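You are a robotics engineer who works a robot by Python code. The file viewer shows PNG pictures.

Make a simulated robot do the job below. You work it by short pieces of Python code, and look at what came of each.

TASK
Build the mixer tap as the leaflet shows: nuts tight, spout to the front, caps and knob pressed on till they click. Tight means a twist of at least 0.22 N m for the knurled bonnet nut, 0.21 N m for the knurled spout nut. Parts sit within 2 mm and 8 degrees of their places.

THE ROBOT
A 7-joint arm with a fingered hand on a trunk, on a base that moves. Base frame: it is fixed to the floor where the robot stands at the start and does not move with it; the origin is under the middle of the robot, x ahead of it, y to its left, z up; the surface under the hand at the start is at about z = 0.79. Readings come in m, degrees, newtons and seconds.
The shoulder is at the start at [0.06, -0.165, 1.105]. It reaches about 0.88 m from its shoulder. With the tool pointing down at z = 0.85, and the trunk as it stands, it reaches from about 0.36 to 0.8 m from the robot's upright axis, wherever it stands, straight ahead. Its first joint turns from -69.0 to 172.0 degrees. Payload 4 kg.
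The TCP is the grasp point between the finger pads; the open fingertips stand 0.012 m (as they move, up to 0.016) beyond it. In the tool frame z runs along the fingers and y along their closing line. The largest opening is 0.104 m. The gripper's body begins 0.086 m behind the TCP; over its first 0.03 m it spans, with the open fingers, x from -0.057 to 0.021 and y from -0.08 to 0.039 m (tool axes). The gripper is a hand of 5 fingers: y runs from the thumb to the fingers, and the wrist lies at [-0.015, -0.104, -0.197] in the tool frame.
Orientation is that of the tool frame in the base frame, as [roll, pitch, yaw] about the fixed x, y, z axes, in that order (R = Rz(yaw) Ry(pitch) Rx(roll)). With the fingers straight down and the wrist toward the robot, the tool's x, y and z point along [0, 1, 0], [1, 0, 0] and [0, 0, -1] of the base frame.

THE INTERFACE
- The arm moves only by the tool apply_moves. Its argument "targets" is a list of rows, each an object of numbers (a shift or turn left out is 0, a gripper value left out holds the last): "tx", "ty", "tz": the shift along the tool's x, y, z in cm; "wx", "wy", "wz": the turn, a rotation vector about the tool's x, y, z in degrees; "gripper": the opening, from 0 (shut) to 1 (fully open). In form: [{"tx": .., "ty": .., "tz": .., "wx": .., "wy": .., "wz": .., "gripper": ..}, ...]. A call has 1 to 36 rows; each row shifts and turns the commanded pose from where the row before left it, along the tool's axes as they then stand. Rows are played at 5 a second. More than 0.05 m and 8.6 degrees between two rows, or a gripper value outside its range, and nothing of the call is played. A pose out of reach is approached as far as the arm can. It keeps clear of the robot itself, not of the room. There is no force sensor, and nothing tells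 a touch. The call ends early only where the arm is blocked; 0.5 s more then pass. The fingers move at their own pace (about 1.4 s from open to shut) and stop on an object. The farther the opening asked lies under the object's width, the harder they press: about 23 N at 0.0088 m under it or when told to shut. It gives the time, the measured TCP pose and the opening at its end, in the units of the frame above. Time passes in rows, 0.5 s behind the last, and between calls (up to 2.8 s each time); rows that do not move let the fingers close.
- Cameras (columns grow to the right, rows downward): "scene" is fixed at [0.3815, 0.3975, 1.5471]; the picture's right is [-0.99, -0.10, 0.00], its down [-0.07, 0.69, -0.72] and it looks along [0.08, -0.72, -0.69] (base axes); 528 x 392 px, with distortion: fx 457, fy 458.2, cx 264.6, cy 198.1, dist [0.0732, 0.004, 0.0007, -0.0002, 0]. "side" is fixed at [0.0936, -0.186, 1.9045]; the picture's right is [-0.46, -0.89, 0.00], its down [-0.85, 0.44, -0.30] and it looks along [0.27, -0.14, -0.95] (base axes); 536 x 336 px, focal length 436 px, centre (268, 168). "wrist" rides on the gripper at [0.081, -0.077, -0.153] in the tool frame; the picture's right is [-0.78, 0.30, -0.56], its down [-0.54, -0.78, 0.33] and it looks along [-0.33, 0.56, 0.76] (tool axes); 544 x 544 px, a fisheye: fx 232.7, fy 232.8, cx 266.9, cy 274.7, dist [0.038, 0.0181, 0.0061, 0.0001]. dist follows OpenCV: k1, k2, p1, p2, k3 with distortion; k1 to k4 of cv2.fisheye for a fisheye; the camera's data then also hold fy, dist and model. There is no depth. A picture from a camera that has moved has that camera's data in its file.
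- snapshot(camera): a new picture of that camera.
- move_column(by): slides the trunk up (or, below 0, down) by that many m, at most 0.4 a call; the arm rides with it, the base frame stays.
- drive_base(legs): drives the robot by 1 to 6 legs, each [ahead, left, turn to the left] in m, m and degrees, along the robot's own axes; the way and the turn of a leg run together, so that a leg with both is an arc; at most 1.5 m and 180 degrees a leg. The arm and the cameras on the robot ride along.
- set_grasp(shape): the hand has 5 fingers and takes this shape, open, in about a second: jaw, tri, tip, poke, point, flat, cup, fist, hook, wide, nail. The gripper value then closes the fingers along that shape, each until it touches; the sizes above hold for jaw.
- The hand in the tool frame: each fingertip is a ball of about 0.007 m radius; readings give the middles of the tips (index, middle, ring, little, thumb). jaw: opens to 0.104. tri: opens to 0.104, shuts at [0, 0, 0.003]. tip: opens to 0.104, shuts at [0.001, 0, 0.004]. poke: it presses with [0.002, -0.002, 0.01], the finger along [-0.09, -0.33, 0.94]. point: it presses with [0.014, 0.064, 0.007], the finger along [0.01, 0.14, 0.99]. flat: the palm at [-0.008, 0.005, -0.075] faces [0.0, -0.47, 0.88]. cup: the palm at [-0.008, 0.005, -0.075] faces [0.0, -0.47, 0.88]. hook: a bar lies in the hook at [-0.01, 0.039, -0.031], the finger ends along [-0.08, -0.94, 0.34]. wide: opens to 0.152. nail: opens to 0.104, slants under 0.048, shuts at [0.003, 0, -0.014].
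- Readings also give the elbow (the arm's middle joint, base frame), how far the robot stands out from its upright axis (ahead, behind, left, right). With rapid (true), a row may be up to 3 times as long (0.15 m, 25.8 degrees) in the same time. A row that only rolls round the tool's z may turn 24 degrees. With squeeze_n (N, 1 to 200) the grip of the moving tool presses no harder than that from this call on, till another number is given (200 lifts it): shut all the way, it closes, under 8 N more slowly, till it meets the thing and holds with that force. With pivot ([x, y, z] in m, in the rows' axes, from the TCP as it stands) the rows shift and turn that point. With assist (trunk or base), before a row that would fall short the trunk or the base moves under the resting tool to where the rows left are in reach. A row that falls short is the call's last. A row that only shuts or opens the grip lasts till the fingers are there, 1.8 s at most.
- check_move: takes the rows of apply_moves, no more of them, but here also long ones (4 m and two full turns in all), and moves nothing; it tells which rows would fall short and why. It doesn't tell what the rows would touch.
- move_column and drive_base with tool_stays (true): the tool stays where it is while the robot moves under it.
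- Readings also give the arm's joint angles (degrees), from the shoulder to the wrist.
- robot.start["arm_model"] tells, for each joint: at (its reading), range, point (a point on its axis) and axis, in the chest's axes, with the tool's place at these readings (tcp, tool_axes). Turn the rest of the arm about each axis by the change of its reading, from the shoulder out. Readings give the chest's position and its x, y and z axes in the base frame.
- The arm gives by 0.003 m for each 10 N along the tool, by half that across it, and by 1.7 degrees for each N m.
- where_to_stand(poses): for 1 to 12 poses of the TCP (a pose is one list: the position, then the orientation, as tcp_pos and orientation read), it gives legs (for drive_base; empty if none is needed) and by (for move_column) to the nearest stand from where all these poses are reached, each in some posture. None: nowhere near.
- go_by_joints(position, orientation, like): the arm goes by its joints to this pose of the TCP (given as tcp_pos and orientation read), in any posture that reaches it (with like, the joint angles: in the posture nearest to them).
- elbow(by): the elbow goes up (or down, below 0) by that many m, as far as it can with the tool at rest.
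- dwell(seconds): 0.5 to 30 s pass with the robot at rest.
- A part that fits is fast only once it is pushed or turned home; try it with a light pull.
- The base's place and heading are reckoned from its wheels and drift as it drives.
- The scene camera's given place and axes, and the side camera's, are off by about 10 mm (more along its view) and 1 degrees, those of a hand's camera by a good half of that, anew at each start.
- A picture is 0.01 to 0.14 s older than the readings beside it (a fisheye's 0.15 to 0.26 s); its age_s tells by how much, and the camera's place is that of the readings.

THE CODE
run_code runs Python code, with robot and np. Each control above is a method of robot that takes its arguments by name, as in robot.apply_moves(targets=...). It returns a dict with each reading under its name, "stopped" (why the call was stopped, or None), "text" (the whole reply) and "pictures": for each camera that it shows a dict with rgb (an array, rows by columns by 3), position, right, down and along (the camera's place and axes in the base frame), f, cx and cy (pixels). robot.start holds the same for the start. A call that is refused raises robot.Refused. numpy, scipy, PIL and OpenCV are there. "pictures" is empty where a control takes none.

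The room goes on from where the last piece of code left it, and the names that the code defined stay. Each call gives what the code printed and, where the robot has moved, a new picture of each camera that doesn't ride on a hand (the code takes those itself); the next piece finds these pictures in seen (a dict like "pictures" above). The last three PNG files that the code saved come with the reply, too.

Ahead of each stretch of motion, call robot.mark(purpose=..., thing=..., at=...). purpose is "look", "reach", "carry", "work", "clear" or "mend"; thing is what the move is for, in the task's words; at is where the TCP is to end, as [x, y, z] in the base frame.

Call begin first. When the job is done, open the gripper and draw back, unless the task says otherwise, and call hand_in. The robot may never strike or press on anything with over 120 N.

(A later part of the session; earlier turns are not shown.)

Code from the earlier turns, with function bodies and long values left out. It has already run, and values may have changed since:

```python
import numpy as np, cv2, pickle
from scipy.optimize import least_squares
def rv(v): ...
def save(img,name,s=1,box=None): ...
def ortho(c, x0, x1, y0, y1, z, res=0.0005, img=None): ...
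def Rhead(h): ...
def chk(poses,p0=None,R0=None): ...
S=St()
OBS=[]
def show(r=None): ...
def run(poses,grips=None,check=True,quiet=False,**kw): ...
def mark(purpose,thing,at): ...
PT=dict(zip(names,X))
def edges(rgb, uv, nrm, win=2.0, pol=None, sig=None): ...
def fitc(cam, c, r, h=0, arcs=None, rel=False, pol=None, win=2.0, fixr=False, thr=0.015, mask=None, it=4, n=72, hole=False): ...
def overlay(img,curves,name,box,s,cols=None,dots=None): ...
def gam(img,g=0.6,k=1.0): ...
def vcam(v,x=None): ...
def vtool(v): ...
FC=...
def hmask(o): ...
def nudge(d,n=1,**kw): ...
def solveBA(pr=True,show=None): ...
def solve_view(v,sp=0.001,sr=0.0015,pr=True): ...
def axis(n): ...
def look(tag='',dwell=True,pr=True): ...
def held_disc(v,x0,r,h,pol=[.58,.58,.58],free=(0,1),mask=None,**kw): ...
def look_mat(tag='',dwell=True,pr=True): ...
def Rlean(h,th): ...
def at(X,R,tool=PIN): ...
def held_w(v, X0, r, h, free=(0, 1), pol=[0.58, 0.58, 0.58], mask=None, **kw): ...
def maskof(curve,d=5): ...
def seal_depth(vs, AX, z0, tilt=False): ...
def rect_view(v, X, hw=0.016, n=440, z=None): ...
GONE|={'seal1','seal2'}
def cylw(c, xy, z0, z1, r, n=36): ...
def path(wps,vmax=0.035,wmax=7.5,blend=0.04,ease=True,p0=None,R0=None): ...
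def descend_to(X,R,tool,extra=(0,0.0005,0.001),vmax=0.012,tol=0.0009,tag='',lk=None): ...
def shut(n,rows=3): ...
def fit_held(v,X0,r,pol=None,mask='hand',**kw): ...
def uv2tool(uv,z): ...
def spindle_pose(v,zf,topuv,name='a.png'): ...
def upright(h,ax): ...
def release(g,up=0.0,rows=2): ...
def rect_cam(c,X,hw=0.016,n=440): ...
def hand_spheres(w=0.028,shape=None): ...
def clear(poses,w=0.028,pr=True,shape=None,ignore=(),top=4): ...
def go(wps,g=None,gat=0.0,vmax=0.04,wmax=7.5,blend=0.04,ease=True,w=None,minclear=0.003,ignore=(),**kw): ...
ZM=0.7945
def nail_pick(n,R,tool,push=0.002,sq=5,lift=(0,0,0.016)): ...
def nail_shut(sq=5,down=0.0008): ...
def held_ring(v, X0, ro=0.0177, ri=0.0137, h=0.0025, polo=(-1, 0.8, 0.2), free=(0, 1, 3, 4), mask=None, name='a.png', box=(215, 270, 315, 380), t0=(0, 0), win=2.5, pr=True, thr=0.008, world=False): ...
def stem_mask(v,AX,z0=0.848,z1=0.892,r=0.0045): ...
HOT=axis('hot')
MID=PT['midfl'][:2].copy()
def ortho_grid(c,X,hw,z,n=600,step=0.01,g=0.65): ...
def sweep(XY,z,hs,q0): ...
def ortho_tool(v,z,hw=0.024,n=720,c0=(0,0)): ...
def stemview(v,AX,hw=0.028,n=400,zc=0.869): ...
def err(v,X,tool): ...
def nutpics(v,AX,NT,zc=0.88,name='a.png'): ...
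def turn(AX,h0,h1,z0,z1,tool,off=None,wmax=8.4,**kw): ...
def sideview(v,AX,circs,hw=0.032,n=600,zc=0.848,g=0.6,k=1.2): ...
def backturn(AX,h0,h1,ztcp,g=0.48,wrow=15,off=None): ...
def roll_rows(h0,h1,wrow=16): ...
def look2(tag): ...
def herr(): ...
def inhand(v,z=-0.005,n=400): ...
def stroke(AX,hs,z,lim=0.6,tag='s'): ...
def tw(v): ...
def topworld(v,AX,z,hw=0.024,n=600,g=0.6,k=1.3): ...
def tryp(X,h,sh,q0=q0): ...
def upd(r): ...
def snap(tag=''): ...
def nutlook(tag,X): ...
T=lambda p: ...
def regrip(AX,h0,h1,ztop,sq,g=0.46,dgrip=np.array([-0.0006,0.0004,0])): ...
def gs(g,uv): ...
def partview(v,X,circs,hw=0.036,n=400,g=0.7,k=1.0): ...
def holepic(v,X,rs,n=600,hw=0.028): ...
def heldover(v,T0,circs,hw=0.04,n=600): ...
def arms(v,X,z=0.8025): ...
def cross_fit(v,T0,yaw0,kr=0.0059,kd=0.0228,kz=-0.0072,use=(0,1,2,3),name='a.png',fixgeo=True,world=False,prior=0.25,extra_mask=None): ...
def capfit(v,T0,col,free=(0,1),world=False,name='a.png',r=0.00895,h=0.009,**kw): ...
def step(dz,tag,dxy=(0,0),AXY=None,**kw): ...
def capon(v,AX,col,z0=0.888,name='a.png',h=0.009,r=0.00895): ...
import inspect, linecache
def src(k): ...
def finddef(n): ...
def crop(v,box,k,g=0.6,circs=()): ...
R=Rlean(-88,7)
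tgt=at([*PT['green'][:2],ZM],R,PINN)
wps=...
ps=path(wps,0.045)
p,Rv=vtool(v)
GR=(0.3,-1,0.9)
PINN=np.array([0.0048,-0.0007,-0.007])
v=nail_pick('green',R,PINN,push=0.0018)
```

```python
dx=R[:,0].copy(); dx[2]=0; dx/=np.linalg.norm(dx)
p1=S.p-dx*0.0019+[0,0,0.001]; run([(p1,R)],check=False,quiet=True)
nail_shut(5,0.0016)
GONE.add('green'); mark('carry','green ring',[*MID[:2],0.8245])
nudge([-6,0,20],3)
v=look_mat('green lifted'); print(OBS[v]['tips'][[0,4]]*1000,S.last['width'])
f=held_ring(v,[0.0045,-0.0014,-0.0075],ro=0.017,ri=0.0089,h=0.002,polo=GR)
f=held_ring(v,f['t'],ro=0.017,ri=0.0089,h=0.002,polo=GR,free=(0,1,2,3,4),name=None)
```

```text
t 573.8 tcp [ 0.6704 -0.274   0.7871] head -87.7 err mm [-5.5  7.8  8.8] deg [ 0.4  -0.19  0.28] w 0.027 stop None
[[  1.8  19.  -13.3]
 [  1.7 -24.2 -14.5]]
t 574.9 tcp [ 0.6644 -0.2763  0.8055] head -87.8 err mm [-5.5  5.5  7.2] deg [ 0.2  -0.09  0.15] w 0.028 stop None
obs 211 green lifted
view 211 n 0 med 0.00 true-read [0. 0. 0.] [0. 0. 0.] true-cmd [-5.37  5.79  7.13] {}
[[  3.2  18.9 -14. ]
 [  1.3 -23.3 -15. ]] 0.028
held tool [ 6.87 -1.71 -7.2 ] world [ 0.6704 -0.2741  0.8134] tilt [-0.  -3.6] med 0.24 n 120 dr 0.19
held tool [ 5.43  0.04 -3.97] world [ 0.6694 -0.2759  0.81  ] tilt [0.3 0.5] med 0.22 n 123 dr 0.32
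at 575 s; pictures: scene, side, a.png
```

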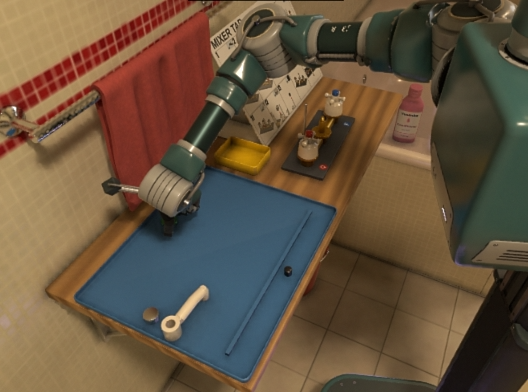

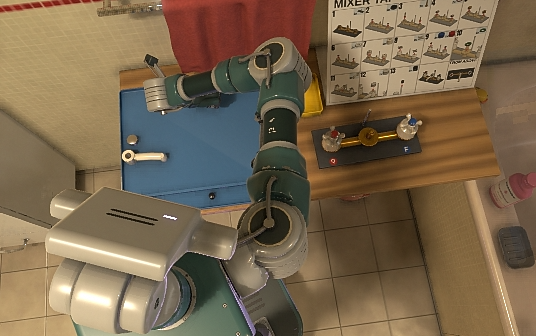

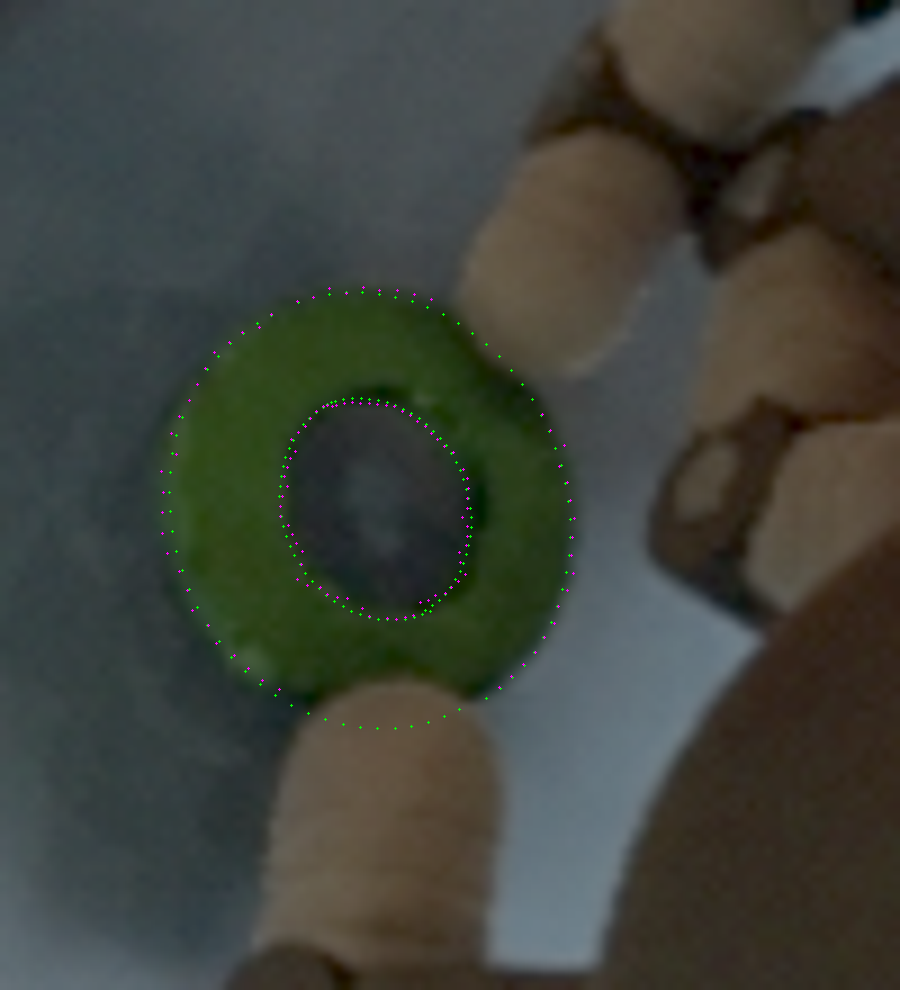

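```python
held=np.array([0.0068,-0.0016,-0.0072]); R=Rlean(-84,7); S.off=np.array([-0.0055,0.005,0.0052]); S.offR=np.eye(3)
tgt=at([*MID[:2],0.882],R,held)
wps=[(S.p+[-0.05,-0.005,0.05],S.R,0.03),(at([0.46,-0.47,0.925],R,held),R),(at([*MID[:2]+[0.010,0.018],0.922],R,held),R),(at([*MID[:2],0.900],R,held),R,0.018),(tgt,R,0.012)]
ps=path(wps,0.045,blend=0.025); clear(ps,0.036,top=5); print(chk(ps,S.p,S.R),len(ps))
# clearance of the ring itself
W=np.array([p+S.off+Q@held for p,Q in ps]); print('ring-rod',min(np.hypot(np.maximum(np.hypot(*(W[:,:2]-[0.3957,-0.6238]).T)-0.02,0),np.maximum(W[:,2]-0.9,0))),'ring-hot',min(np.hypot(np.maximum(np.hypot(*(W[:,:2]-HOT[:2]).T)-0.047,0),np.maximum(W[:,2]-0.894,0))))
go(wps,vmax=0.045,blend=0.025,w=0.036)
v=look('green over spigot'); print(OBS[v]['tips'][[0,4]]*1000,S.last['width'])
GB=(1,0,0.1)
f=held_ring(v,held,ro=0.017,ri=0.0089,h=0.002,polo=GB); print('off',(f['w']-np.r_[MID[:2],0.882])*1000)
```

```text
{'spigtip': (0.0082, 'tipT'), 'towel': (0.0138, 'cam'), 'spig': (0.0163, 'tipT'), 'rod': (0.0249, 'tipI'), 'coldcr': (0.0262, 'DIP')}
every row is in reach 17
ring-rod 0.02581634588881487 ring-hot 0.028751654496550653
close: {'spigtip': (0.0082, 'tipT')}
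t 579.6 tcp [ 0.3461 -0.6095  0.8741] head -84.1 err mm [-6.   6.6  5.3] deg [ 0.33 -0.27 -0.13] w 0.0255 stop None
obs 212 green over spigot
view 212 n 74 med 0.05 true-read [ 0.56 -0.06 -0.18] [-0.07 -0.01  0.01] true-cmd [-5.42  6.56  5.19] {}
[[  2.8  19.2 -13.2]
 [  1.2 -23.4 -14.3]] 0.0255
held tool [ 7.99 -1.68 -7.05] world [ 0.3535 -0.6073  0.882 ] tilt [-0.  -8.7] med 0.27 n 105 dr 0.35
off [1.2338 1.7028 0.0316]
at 580 s; pictures: scene, side, a.png
```

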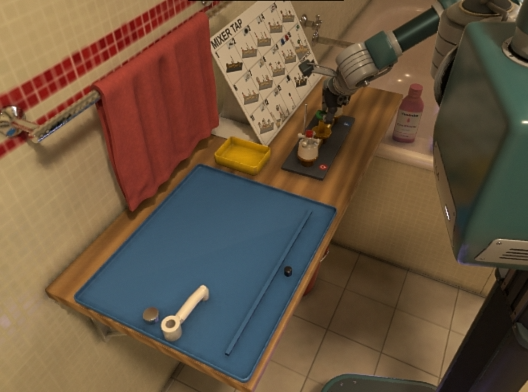

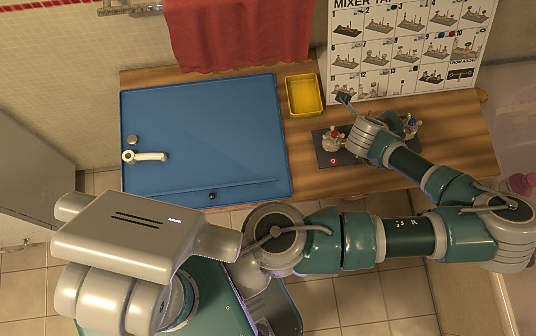

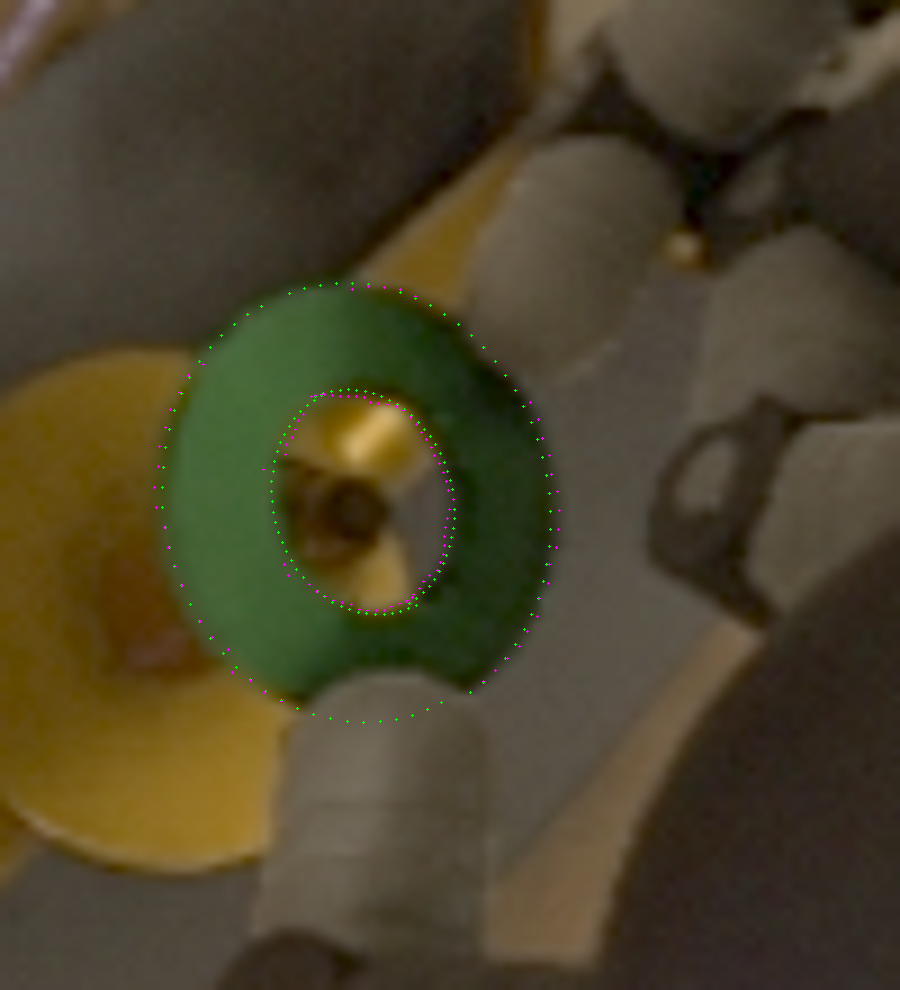

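```python
held=f['t'].copy(); R=Rlean(-84,4)
tgt=at([*MID[:2],0.867],R,held)
go([(at([*MID[:2],0.878],R,held),R,0.005),(tgt,R,0.006)],blend=0.002,ignore=('spig','spigtip'),w=0.036)
v=look('green round tip'); print(OBS[v]['tips'][[0,4]]*1000,S.last['width'])
def spig_mask(v,z0):
    return stem_mask(v,MID[:2],z0,0.877,0.0048)
f=held_ring(v,held,ro=0.017,ri=0.0089,h=0.002,polo=GB,mask=hmask(OBS[v])|spig_mask(v,0.866)); print('off',(f['w']-np.r_[MID[:2],0.867])*1000)
```

```text
t 581.6 tcp [ 0.3438 -0.6131  0.8603] head -83.6 err mm [-6.6  4.8  6.1] deg [ 0.32 -0.17  0.35] w 0.0255 stop None
obs 213 green round tip
view 213 n 71 med 0.04 true-read [0.47 0.48 0.07] [-0.04  0.03 -0.13] true-cmd [-5.86  5.25  6.19] {}
[[  2.8  19.2 -13.2]
 [  1.2 -23.4 -14.3]] 0.0255
held tool [ 8.17 -1.99 -7.03] world [ 0.3519 -0.6099  0.868 ] tilt [-3.5 -4.2] med 0.23 n 86 dr 0.28
off [-0.2984 -0.9497  0.9861]
at 582 s; pictures: scene, side, a.png
```

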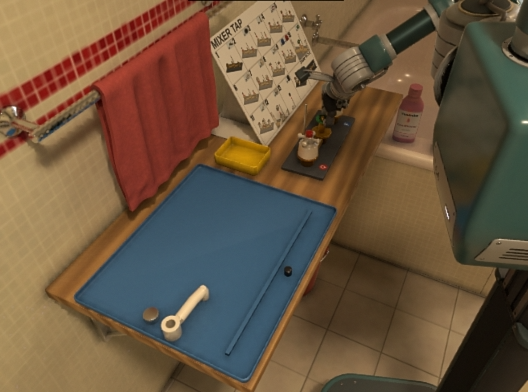

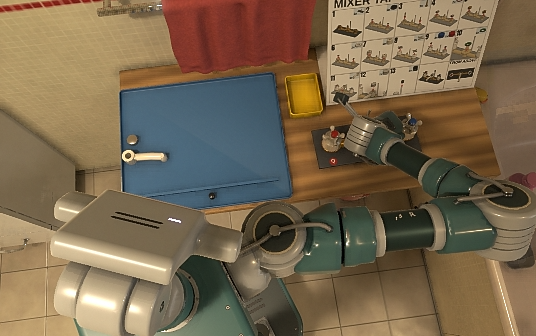

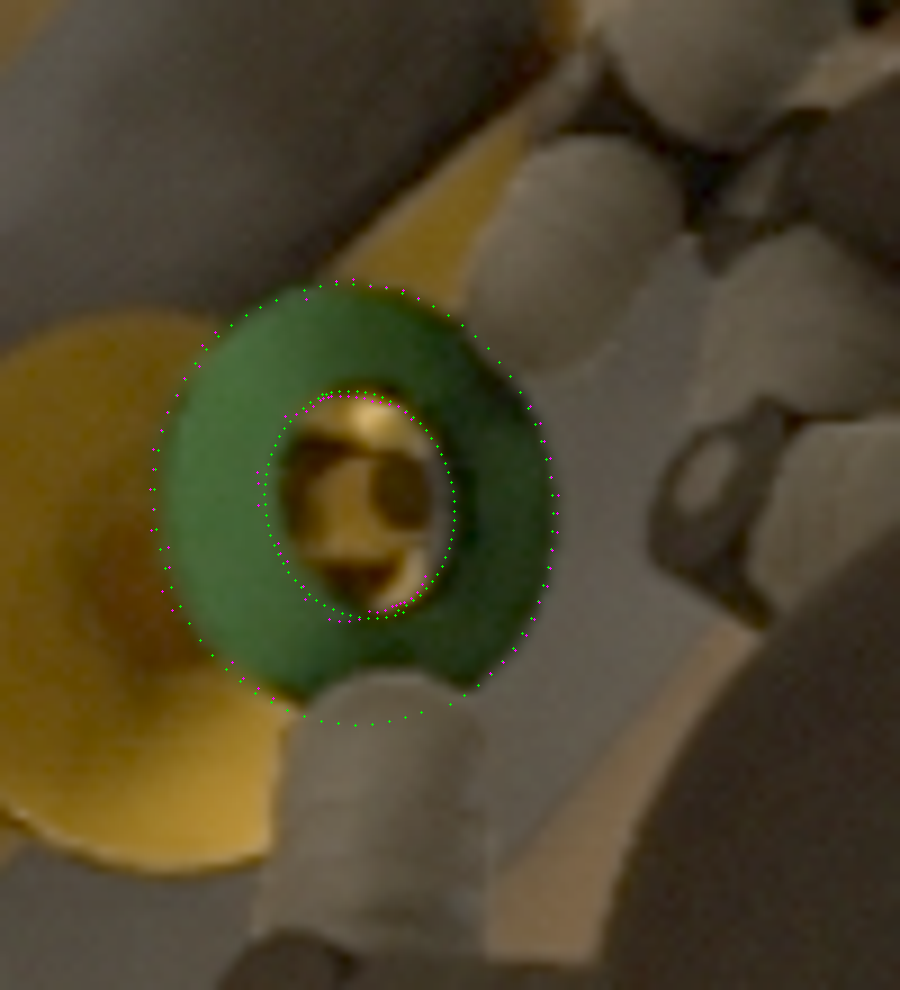

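```python
held=np.array([0.0081,-0.0018,-0.0071])
tgt=at([*MID[:2],0.8345],R,held)
go([(at([*MID[:2],0.865],R,held),R,0.003),(at([*MID[:2],0.855],R,held),R,0.004),(tgt,R,0.008)],blend=0.002,ignore=('spig','spigtip','midfl'),w=0.036)
v=look('green low'); print(OBS[v]['tips'][[0,4]]*1000,S.last['width'],S.off*1000)
m=hmask(OBS[v])|stem_mask(v,MID[:2],0.834,0.863,0.009)|spig_mask(v,0.86)
f=held_ring(v,held,ro=0.017,ri=0,h=0.002,polo=GB,mask=m); print('off',(f['w']-np.r_[MID[:2],0.832])*1000)
```

```text
t 584.0 tcp [ 0.3453 -0.6113  0.827 ] head -83.6 err mm [-5.5  5.4  6.4] deg [ 0.42 -0.16  0.36] w 0.0261 stop None
obs 214 green low
view 214 n 64 med 0.04 true-read [ 0.31  0.45 -0.27] [ 0.01  0.01 -0.11] true-cmd [-5.17  5.87  6.  ] {}
[[  3.5  18.6 -13.8]
 [  2.3 -22.5 -14.2]] 0.026 [-5.1688  5.8742  6.0005]
held tool [ 8.24 -1.68 -7.09] world [ 0.3531 -0.6084  0.8343] tilt [-2. -1.] med 0.17 n 42 dr 0.09
off [0.8383 0.5176 2.3114]
at 585 s; pictures: scene, side, a.png
```

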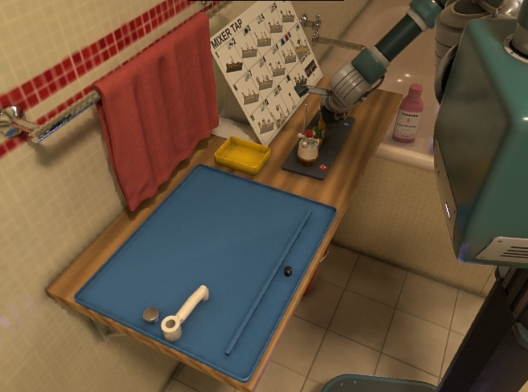

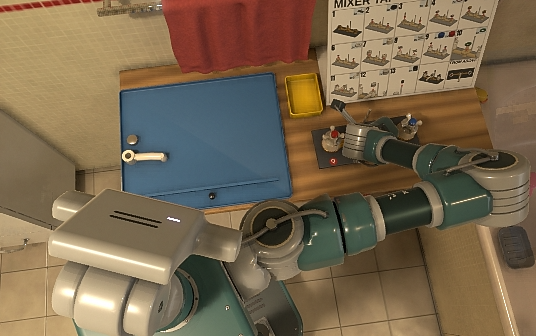

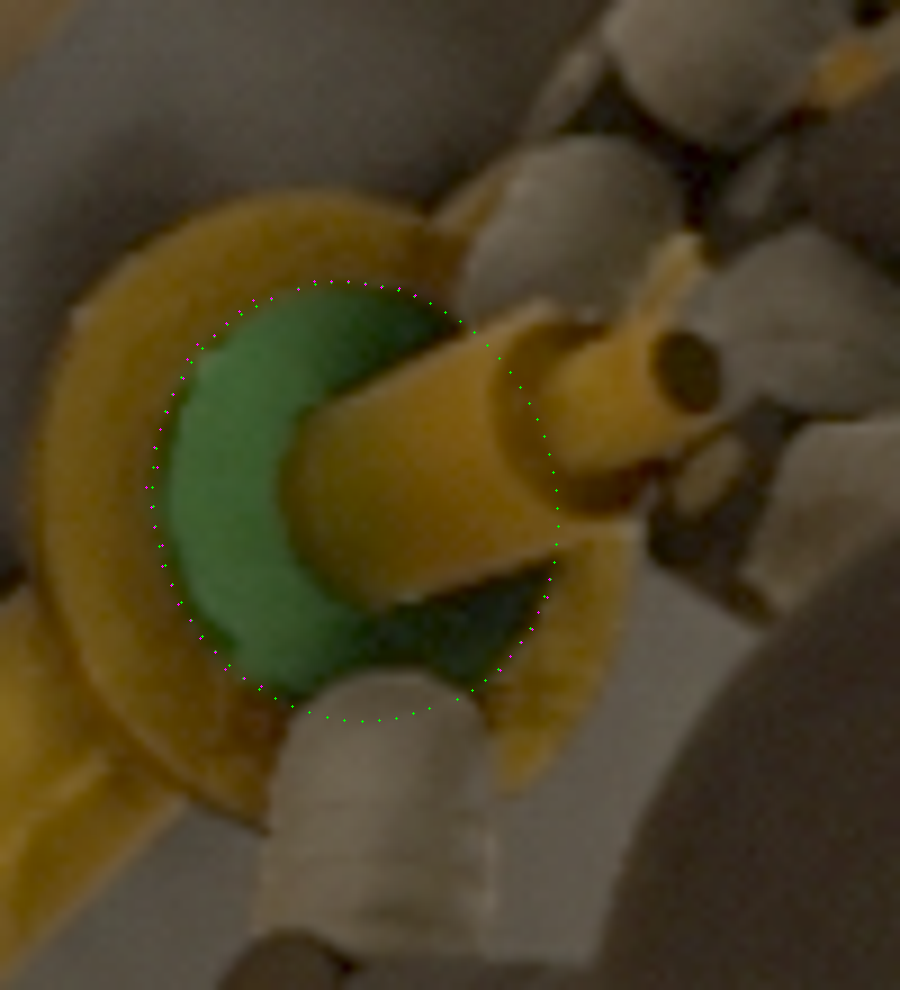

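```python
nudge([-0.6,-0.4,-1.8],1,quiet=True)
mark('clear','green ring',S.p+S.off+[0,0,0.085])
release(0.42,0,2)
go([(S.p+[-0.001,0,0.058],R,0.022),(S.p+[0.0,0.006,0.088],Rlean(-84,2))],ignore=('spig','spigtip','midfl'),blend=0.01,w=0.044)
v=look('green placed')
f=held_ring(v,np.r_[MID[:2],0.832],ro=0.017,ri=0,h=0.002,polo=GB,mask=hmask(OBS[v])|stem_mask(v,MID[:2],0.834,0.863,0.009)|spig_mask(v,0.86),world=True,free=(0,1),name=None); print('off',(f['w']-np.r_[MID[:2],0.832])*1000)
save(sideview(v,MID,[(0.017,0.833),(0.026,0.831),(0.008,0.861),(0.003,0.876)],hw=0.04,n=800,zc=0.848,g=0.7),'a.png')
sc=[]
X=np.array([0.585,-0.055,0.81])
for i,o in enumerate(OBS):
    try:
        c=vcam(i); u=c.proj(X[None])[0]; d=np.linalg.norm(c.p-X)
        if np.hypot(*(u-272))<220 and not hmask(o)[int(u[1]),int(u[0])]: sc.append((round(float(d),3),i,int(np.degrees(np.arctan2(*(X-c.p)[1::-1]))),int(np.degrees(np.arccos((c.p-X)[2]/d)))))
    except Exception as e: pass
print(sorted(sc)[:30])
```

```text
t 586.9 tcp [ 0.3456 -0.6107  0.8249] head -83.6 err mm [-4.6  6.4  6.1] deg [ 0.42 -0.16  0.36] w 0.045 stop None
t 588.6 tcp [ 0.3456 -0.6075  0.9122] head -83.7 err mm [-4.6  3.6  5.4] deg [ 0.44 -0.35  0.35] w 0.0439 stop None
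obs 215 green placed
view 215 n 74 med 0.04 true-read [0.21 2.28 0.19] [-0.02  0.07 -0.11] true-cmd [-4.48  5.9   5.96] {}
held tool [ 3.31  5.15 80.96] world [ 0.3527 -0.6091  0.832 ] tilt [0. 0.] med 0.13 n 58 dr 0.16
off [ 0.5089 -0.1679  0.    ]
[(0.164, 194, -149, 30), (0.165, 193, -150, 31), (0.176, 192, -148, 28), (0.182, 195, -150, 27), (0.188, 38, -56, 26), (0.189, 37, -55, 26), (0.213, 36, -54, 22), (0.279, 101, -179, 59), (0.287, 100, -179, 57), (0.302, 99, -178, 46), (0.388, 1, 25, 24), (0.518, 0, 26, 21), (0.595, 77, 58, 71), (0.595, 82, 58, 71), (0.596, 81, 58, 71), (0.596, 87, 58, 71), (0.597, 86, 58, 71), (0.597, 91, 58, 71), (0.597, 92, 58, 71), (0.762, 113, 61, 75), (0.763, 111, 61, 75), (0.763, 114, 61, 75), (0.764, 117, 61, 75), (0.764, 118, 61, 75), (0.767, 108, 61, 75), (0.767, 109, 61, 75)]
at 589 s; pictures: scene, side, a.png
```

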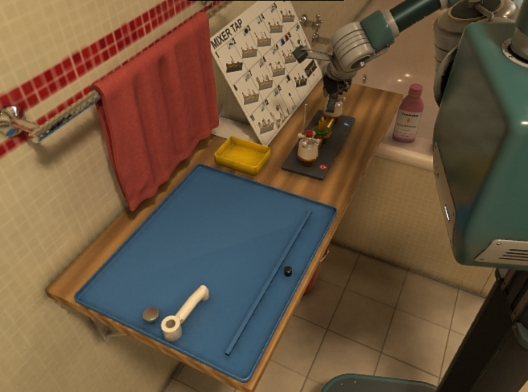

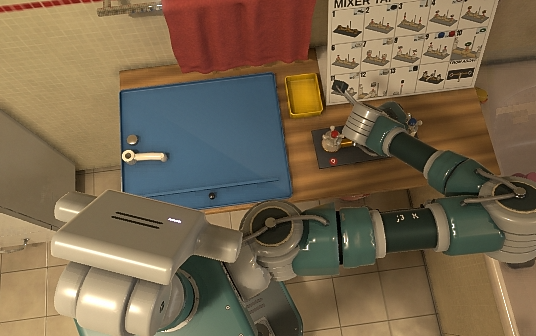

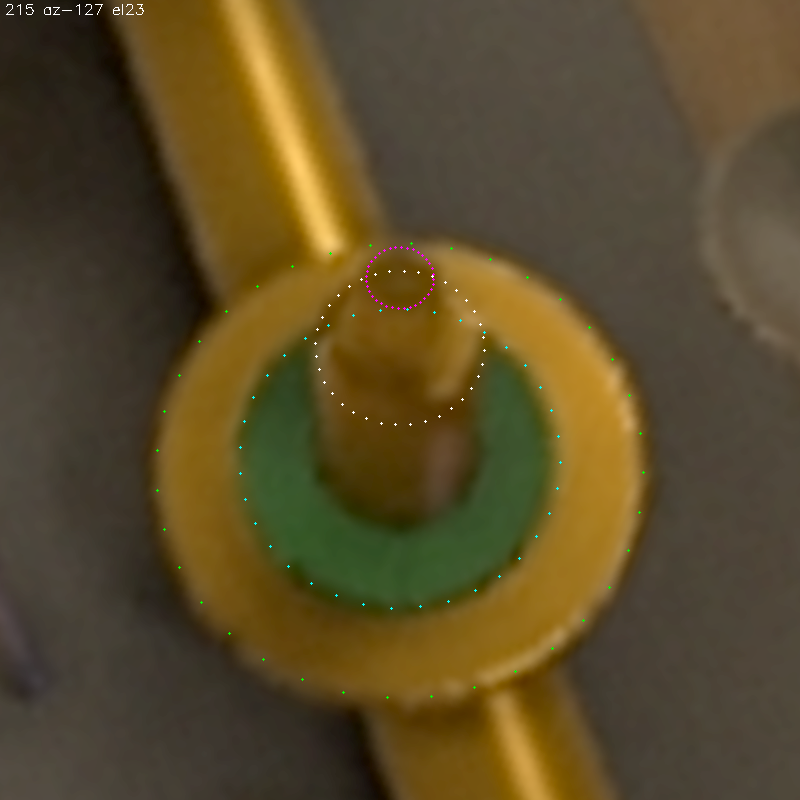

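```python
X=np.array([0.583,-0.058,0.812])
save(np.vstack([np.hstack([partview(i,X,[],hw=0.07,n=640,g=0.7) for i in (192,195)]),np.hstack([partview(i,X,[],hw=0.07,n=640,g=0.7) for i in (36,38)])]),'a.png')
save(np.hstack([partview(i,X,[],hw=0.07,n=560,g=0.7) for i in (101,99,1)]),'b.png')
print(FC['spout'],PT['spout'],FC['snut'],PT['snut'],FC.get('knob'),PT['knob'])
```

```text
Traceback (most recent call last):
  File "code249", line 4, in <module>
    print(FC['spout'],PT['spout'],FC['snut'],PT['snut'],FC.get('knob'),PT['knob'])
                                  ~~^^^^^^^^
KeyError: 'snut'
at 589 s; pictures: a.png, b.png
```

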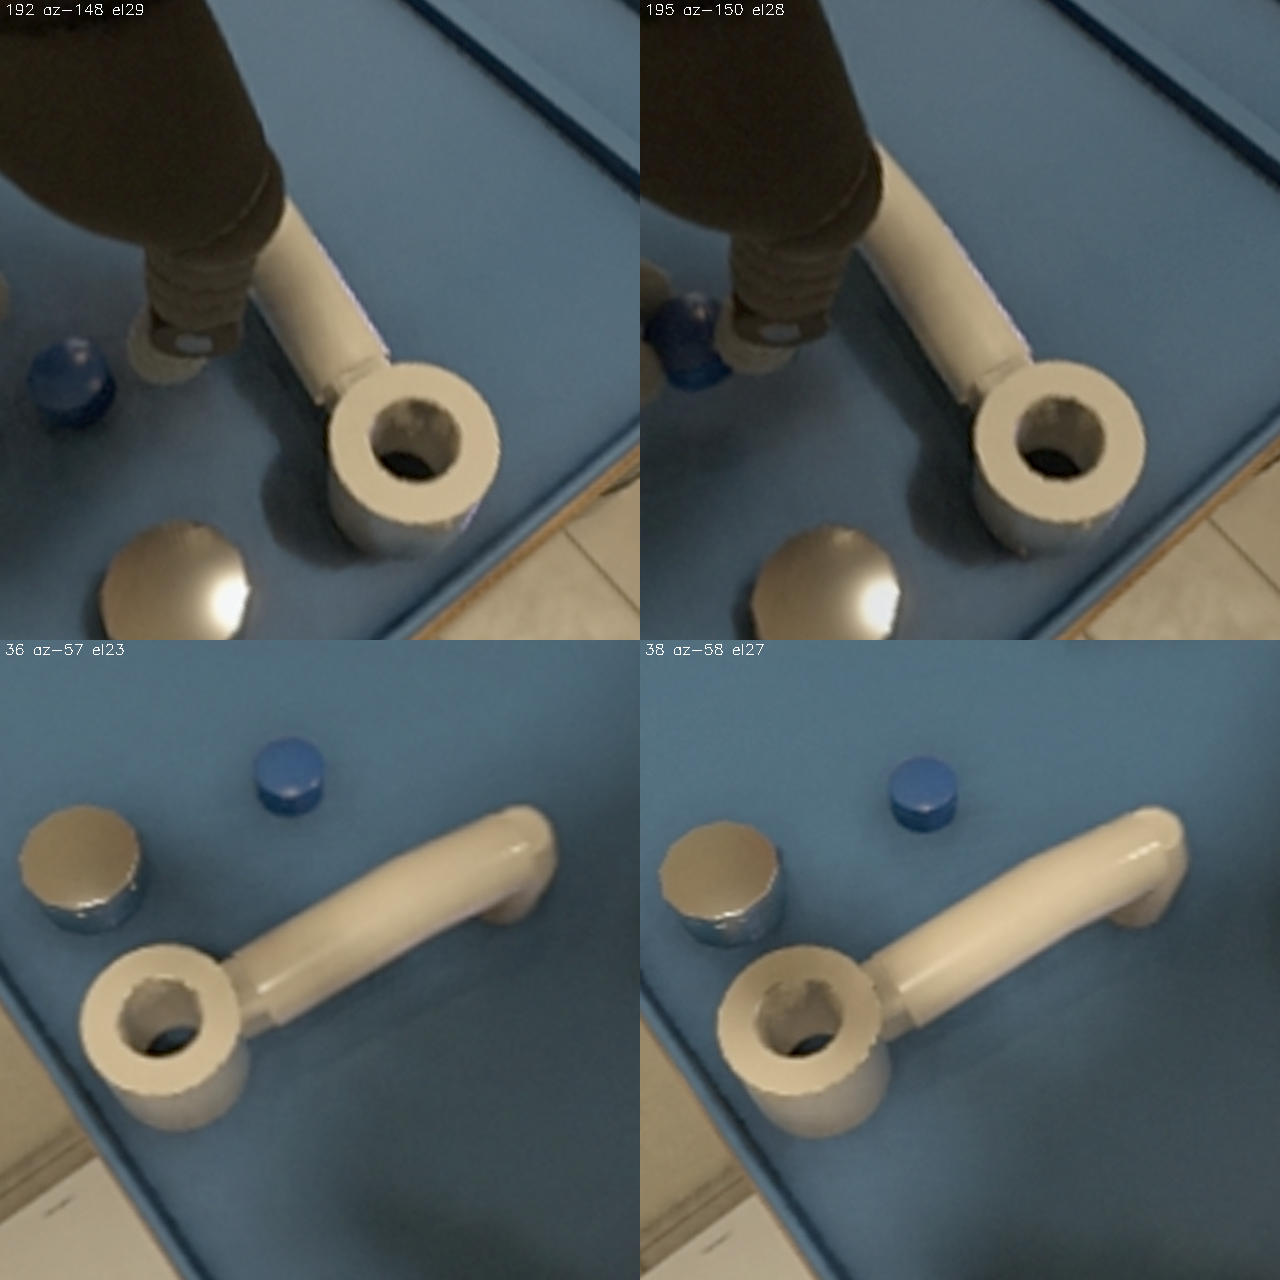

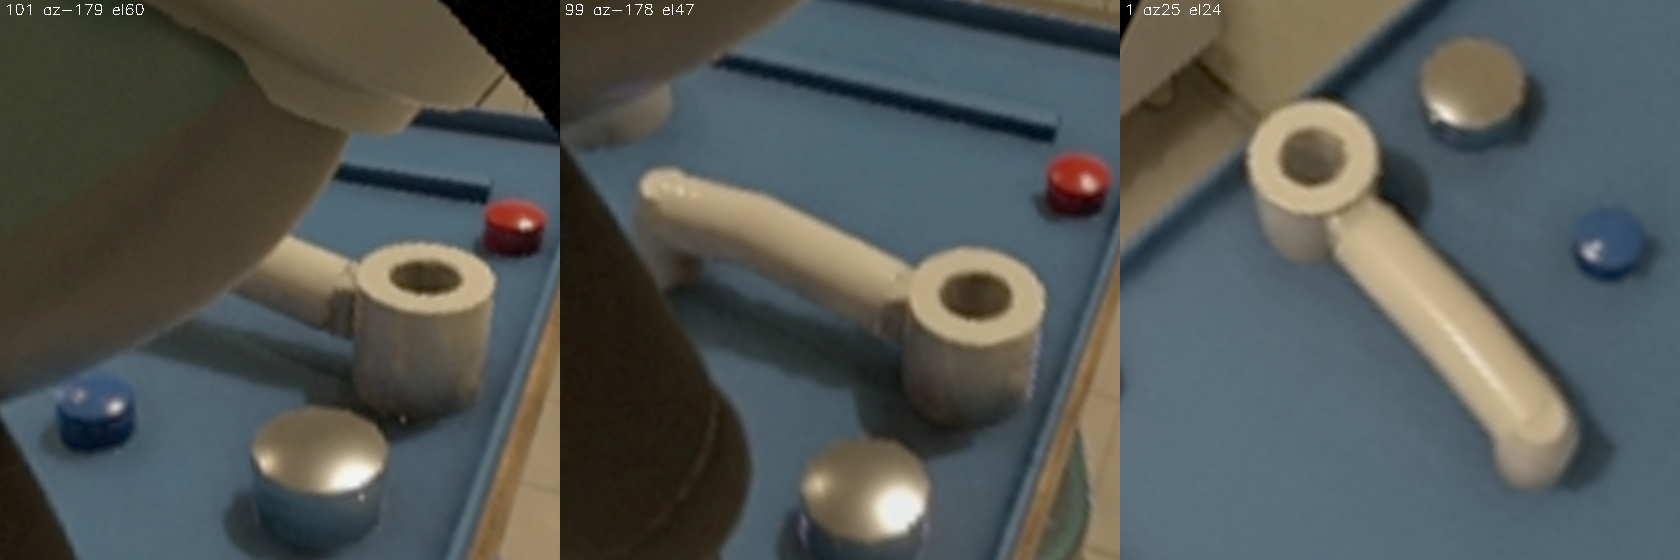

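```python
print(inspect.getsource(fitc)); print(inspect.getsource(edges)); print(FC['spout'],PT['spout'])
def multi_circ(views,c0,rs,free=(0,1,2,3,4),pols=None,thr=0.012,win=2.0,masks=None):
    x=np.zeros(5+len(rs)); a=np.linspace(0,2*np.pi,60,endpoint=False); fr=list(free)+list(range(5,5+len(rs)))
    def mod(x,c,k,da=0,s=1):
        Q=rv([x[3]*1e-2,x[4]*1e-2,0]); r=(rs[k]+x[5+k]*1e-3)*s
        return c.proj(np.asarray(c0)+x[:3]*1e-3+np.c_[r*np.cos(a+da),r*np.sin(a+da),0*a]@Q.T)
    cams=[vcam(i) for i in views]; ms=[hmask(OBS[i]) for i in views]
    for it in range(5):
        D=[]
        for c,m in zip(cams,ms):
            for k in range(len(rs)):
                uv=mod(x,c,k); tg=mod(x,c,k,1e-3)-uv; nr=np.c_[tg[:,1],-tg[:,0]]; nr/=np.linalg.norm(nr,axis=1)[:,None]; nr*=np.sign(((mod(x,c,k,0,1.01)-uv)*nr).sum(1))[:,None]
                d,mm=edges(c.rgb,uv,nr,win if it<2 else 1.2,None if pols is None else pols[k]); E=uv+d[:,None]*nr; ok=(mm>thr)&~m[E[:,1].round().astype(int),E[:,0].round().astype(int)]
                D.append((c,k,E,nr,ok))
        def f(y):
            z=x.copy(); z[fr]=y; return np.concatenate([((mod(z,c,k)-E)*nr).sum(1)[ok] for c,k,E,nr,ok in D])
        s=least_squares(f,x[fr],loss='cauchy',f_scale=0.3); x[fr]=s.x
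    out=dict(c=np.asarray(c0)+x[:3]*1e-3,tilt=np.degrees(x[3:5]*1e-2),r=np.array(rs)+x[5:]*1e-3,med=float(np.median(np.abs(s.fun))),n=len(s.fun),curves=[mod(x,cams[-1],k) for k in range(len(rs))])
    print({k:(np.round(q,4) if k!='curves' else '') for k,q in out.items()}); return out
for vs in ([36,37,38],[192,193,194,195],[99,100,101],[36,37,38,192,195,99,101]):
    f=multi_circ(vs,PT['spout'],[0.0163,0.0086],pols=[(-1,-1,-1),(1,1,1)])
def ortho(v,z,X,hw=0.075,n=750):
    c=vcam(v); xs,ys=np.meshgrid(np.linspace(-hw,hw,n),np.linspace(hw,-hw,n)); P=np.c_[X[0]+xs.ravel(),X[1]+ys.ravel(),np.full(n*n,z)]
    uv=c.proj(P).astype(np.float32); return cv2.remap(c.rgb,uv[:,0].reshape(n,n),uv[:,1].reshape(n,n),cv2.INTER_CUBIC)
```

```text
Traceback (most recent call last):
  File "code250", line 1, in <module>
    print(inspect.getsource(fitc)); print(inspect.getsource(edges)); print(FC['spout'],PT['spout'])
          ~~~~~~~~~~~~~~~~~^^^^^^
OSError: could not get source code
at 589 s; pictures: none, as the robot has not moved
```

```python
s=src('code250').split('\n',1)[1]
exec(s)
print(FC['spout'],PT['spout'])
```

```text
{'c': array([ 0.6004, -0.0258,  0.8227]), 'tilt': array([-0.268 , -0.0476]), 'r': array([0.016 , 0.0086]), 'med': np.float64(0.1582), 'n': np.int64(354), 'curves': ''}
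{'c': array([ 0.6003, -0.0259,  0.8227]), 'tilt': array([0.4141, 0.3398]), 'r': array([0.0159, 0.0085]), 'med': np.float64(0.1501), 'n': np.int64(478), 'curves': ''}
{'c': array([ 0.5992, -0.025 ,  0.8233]), 'tilt': array([ 0.2249, -0.8922]), 'r': array([0.0162, 0.0083]), 'med': np.float64(0.3115), 'n': np.int64(335), 'curves': ''}
{'c': array([ 0.6003, -0.0258,  0.823 ]), 'tilt': array([-0.0809, -0.478 ]), 'r': array([0.0159, 0.0086]), 'med': np.float64(0.2393), 'n': np.int64(791), 'curves': ''}
(0.0084, 0, None) [ 0.6003 -0.0258  0.8227]
at 589 s; pictures: none, as the robot has not moved
```

```python
def tube_fit(views,C,az0,z0=-0.011,sl=0.25,r=0.0085,free=(0,1,2,3),s0=0.023,s1=0.052,name=None,Q0=np.eye(3),thr=0.01,win=3.0):
    # C: top centre of hub; z0: axis height at s=20 mm under the hub's top
    x=np.zeros(4); ss=np.linspace(s0,s1,14); fr=list(free)
    def mod(x,c):
        a=np.radians(az0)+x[0]*1e-2; u=np.array([np.cos(a),np.sin(a),0]); k=sl+x[2]*1e-2
        P=np.asarray(C)+(np.outer(ss,u)+np.outer(z0+x[1]*1e-3+k*(ss-0.02),[0,0,1]))@Q0.T; t=Q0@(u+[0,0,k]); t/=np.linalg.norm(t)
        n=np.cross(t,P-c.p); n/=np.linalg.norm(n,axis=1)[:,None]; rr=r+x[3]*1e-3
        return np.r_[c.proj(P+n*rr),c.proj(P-n*rr)],np.r_[c.proj(P),c.proj(P)]
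    cams=[vcam(i) for i in views]; ms=[hmask(OBS[i]) for i in views]
    for it in range(6):
        D=[]
        for c,m in zip(cams,ms):
            uv,mid=mod(x,c); tg=np.r_[np.gradient(uv[:14],axis=0),np.gradient(uv[14:],axis=0)]; nr=np.c_[tg[:,1],-tg[:,0]]; nr/=np.linalg.norm(nr,axis=1)[:,None]; nr*=np.sign(((uv-mid)*nr).sum(1))[:,None]
            d,mm=edges(c.rgb,uv,nr,win if it<3 else 1.3,(-1,-0.6,-0.2)); E=uv+d[:,None]*nr; ok=(mm>thr)&~m[E[:,1].round().astype(int),E[:,0].round().astype(int)]; D.append((c,E,nr,ok))
        def f(y):
            z=x.copy(); z[fr]=y; return np.concatenate([((mod(z,c)[0]-E)*nr).sum(1)[ok] for c,E,nr,ok in D])
        s=least_squares(f,x[fr],loss='cauchy',f_scale=0.4); x[fr]=s.x
    out=dict(az=az0+np.degrees(x[0]*1e-2),z0=z0+x[1]*1e-3,sl=sl+x[2]*1e-2,r=r+x[3]*1e-3,med=np.median(np.abs(s.fun)),n=len(s.fun)); print({k:round(float(q),4) for k,q in out.items()})
    if name:
        c,E,nr,ok=D[-1]; uv=mod(x,c)[0]; u=uv.mean(0); overlay(gam(c.rgb,0.6),[uv],name,tuple(np.round(np.r_[u-70,u+70]).astype(int)),6,dots=E[ok])
    return out
f=tube_fit([192,195,99,101,1,36,38],PT['spout'],-121,name='a.png')
f=tube_fit([192,195,36,38],PT['spout'],f['az'],f['z0'],f['sl'],f['r']); TUBE=f
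im=[ortho(i,0.820,(0.58,-0.06),hw=0.07,n=700) for i in (36,1)]
save(gam(np.hstack(im),0.7),'b.png')
```

```text
{'az': -117.3695, 'z0': -0.0106, 'sl': 0.1581, 'r': 0.0091, 'med': 0.1416, 'n': 150.0}
{'az': -117.1078, 'z0': -0.0112, 'sl': 0.1564, 'r': 0.0092, 'med': 0.094, 'n': 90.0}
at 589 s; pictures: a.png, b.png
```

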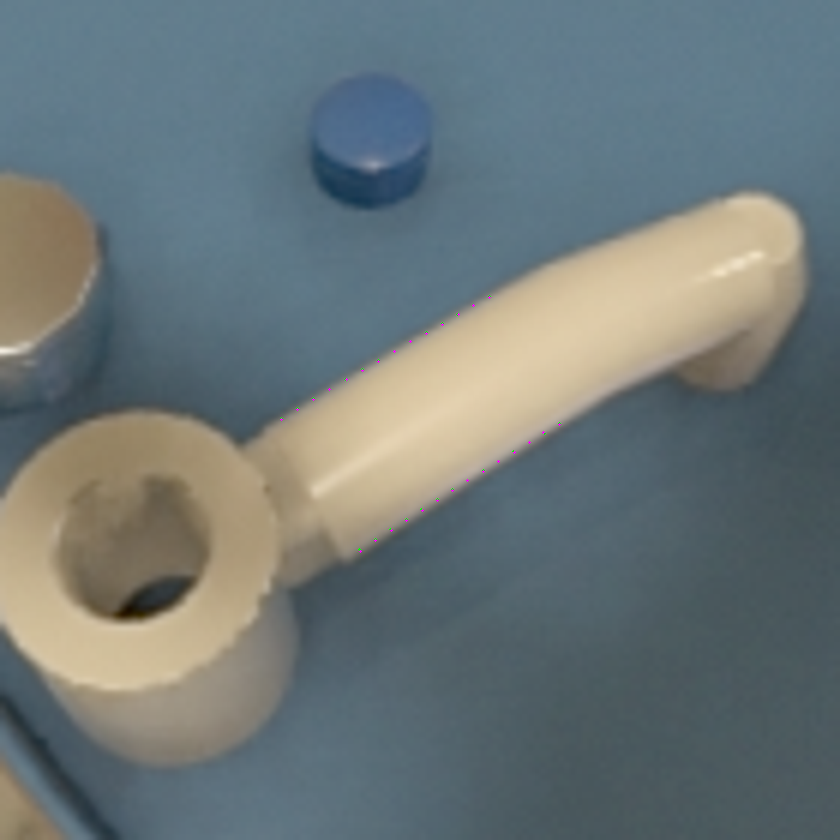

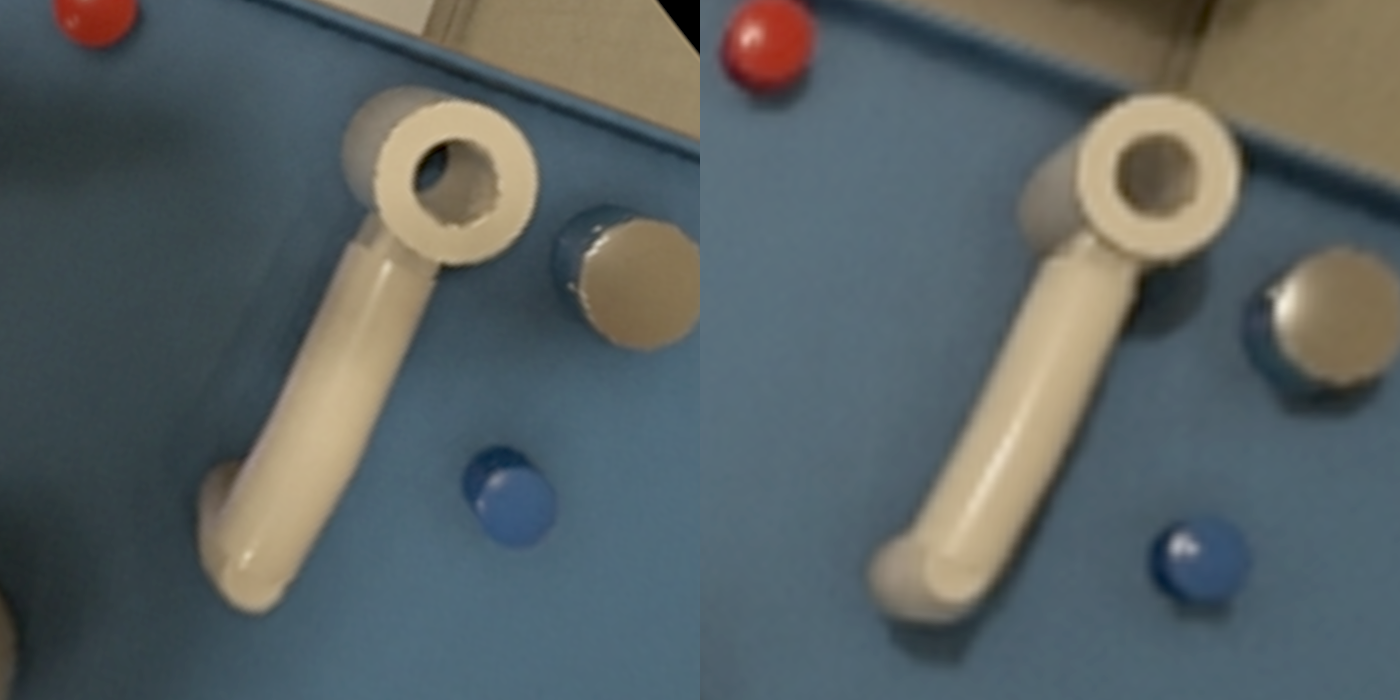

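```python
SP=np.array([0.6003,-0.0258,0.8227]); ST=np.array([0.0,0.0005,-0.0065])   # top of the hub in the tool
R=Rhead(-27.2); S.off=np.array([-0.0065,0.0062,0.0065]); S.offR=np.eye(3)
tgt=at(SP,R,ST); mark('reach','spout',tgt+S.off)
upd(robot.set_grasp(shape='tri'))
wps=[(np.array([0.385,-0.56,0.925]),Rhead(-80)),(np.array([0.52,-0.25,0.91]),Rhead(-48)),(tgt+[-0.008,-0.02,0.055],R),(tgt+[0,0,0.022],R,0.018)]
ps=path(wps,0.045); clear(ps,0.046,top=6); print(chk(ps,S.p,S.R),len(ps)); clear([(tgt+S.off,R)],0.044,top=6)
go(wps,vmax=0.045,g=0.42,w=0.046)
v=look_mat('above spout'); print(S.off*1000,OBS[v]['tips'][[0,1,4]]*1000)
f=multi_circ([v],SP,[0.016,0.00855],free=(0,1),pols=[(-1,-1,-1),(1,1,1)]); p,Rv=vtool(v); print(Rv.T@(f['c']-p)*1000)
c=vcam(v); u=c.proj(f['c'][None])[0]; overlay(gam(c.rgb,0.6),f['curves'],'a.png',tuple(np.round(np.r_[u-90,u+90]).astype(int)),5);
```

```text
{'spout': (0.0001, 'tipT'), 'snut': (0.0126, 'tip0'), 'rod': (0.0158, 'tip0'), 'spout2': (0.0165, 'tipT'), 'hotcap': (0.0197, 'tipT'), 'hotsp': (0.0239, 'tipT')}
every row is in reach 18
{'snut': (0.0046, 'tip1'), 'spout': (0.0057, 'tipT'), 'spout2': (0.0212, 'r'), 'spout3': (0.0289, 'r'), 'spout4': (0.0472, 'l'), 'towel': (0.1967, 'k3')}
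close: {'spout': (0.0001, 'tipT')}
Traceback (most recent call last):
  File "code253", line 7, in <module>
    go(wps,vmax=0.045,g=0.42,w=0.046)
    ~~^^^^^^^^^^^^^^^^^^^^^^^^^^^^^^^
  File "code73", line 42, in go
    if min(x[0] for x in cl.values())<minclear: raise RuntimeError('too close')
                                                ^^^^^^^^^^^^^^^^^^^^^^^^^^^^^^^
RuntimeError: too close
at 590 s; pictures: scene, side
```

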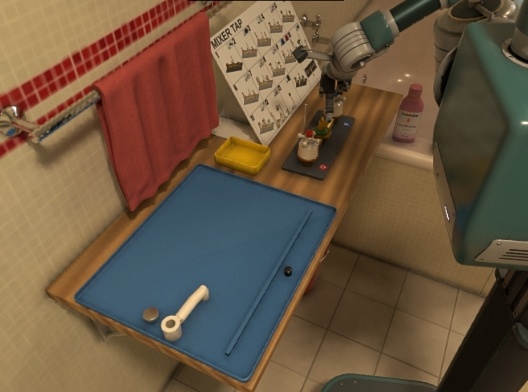

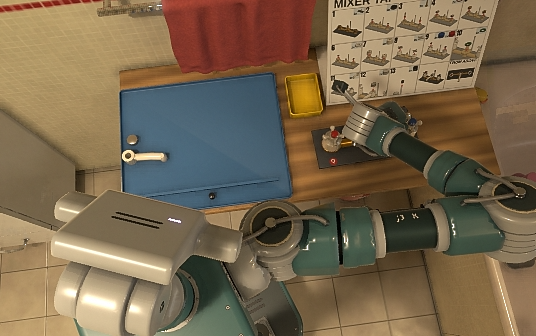

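```python
def go(wps,g=None,gat=0.0,vmax=0.04,wmax=7.5,blend=0.04,ease=True,w=None,minclear=0.003,ignore=(),**kw):
    ps=path(wps,vmax,wmax,blend,ease); gs=None
    cl=clear([(p+S.off,Q) for p,Q in ps],w if w is not None else max(0.012,S.last['width']),pr=False,ignore=ignore)
    bad={k:x for k,x in cl.items() if x[0]<0.012}
    if bad: print('close:',bad)
    if min(x[0] for x in cl.values())<minclear: raise RuntimeError('too close')
    if g is not None:
        gs=[None]*len(ps); gs[min(len(ps)-1,int(gat*len(ps)))]=g
    return run(ps,gs,**kw)
clear([(p+S.off,Q) for p,Q in ps[:6]],0.104,top=3)
go(wps,vmax=0.045,g=0.42,w=0.046)
v=look_mat('above spout'); print(S.off*1000,OBS[v]['tips'][[0,1,4]]*1000)
f=multi_circ([v],SP,[0.016,0.00855],free=(0,1),pols=[(-1,-1,-1),(1,1,1)]); p,Rv=vtool(v); print(Rv.T@(f['c']-p)*1000)
c=vcam(v); u=c.proj(f['c'][None])[0]; overlay(gam(c.rgb,0.6),f['curves'],'a.png',tuple(np.round(np.r_[u-90,u+90]).astype(int)),5);
```

```text
{'rod': (0.0152, 'tip0'), 'hotcap': (0.0254, 'tipT'), 'hotcr': (0.0276, 'tipT')}
close: {'spout': (0.0107, 'tip0')}
t 594.2 tcp [ 0.6001 -0.0261  0.8385] head -26.8 err mm [-6.3  5.7  6.8] deg [ 0.18 -0.09  0.43] w 0.0443 stop None
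obs 216 above spout
view 216 n 1 med 0.00 true-read [-0.05  0.14 -0.09] [0. 0. 0.] true-cmd [-6.24  5.85  6.91] {'spout': [-0.0, 0.0]}
[-6.2386  5.8507  6.9118] [[  8.3  28.5   4.4]
 [ -9.1  29.3   3.9]
 [ -0.2 -30.4   3.2]]
{'c': array([ 0.6005, -0.0259,  0.8227]), 'tilt': array([0., 0.]), 'r': array([0.0159, 0.0086]), 'med': np.float64(0.2158), 'n': np.int64(115), 'curves': ''}
[ 0.0799  0.3289 15.9122]
at 595 s; pictures: scene, side, a.png
```

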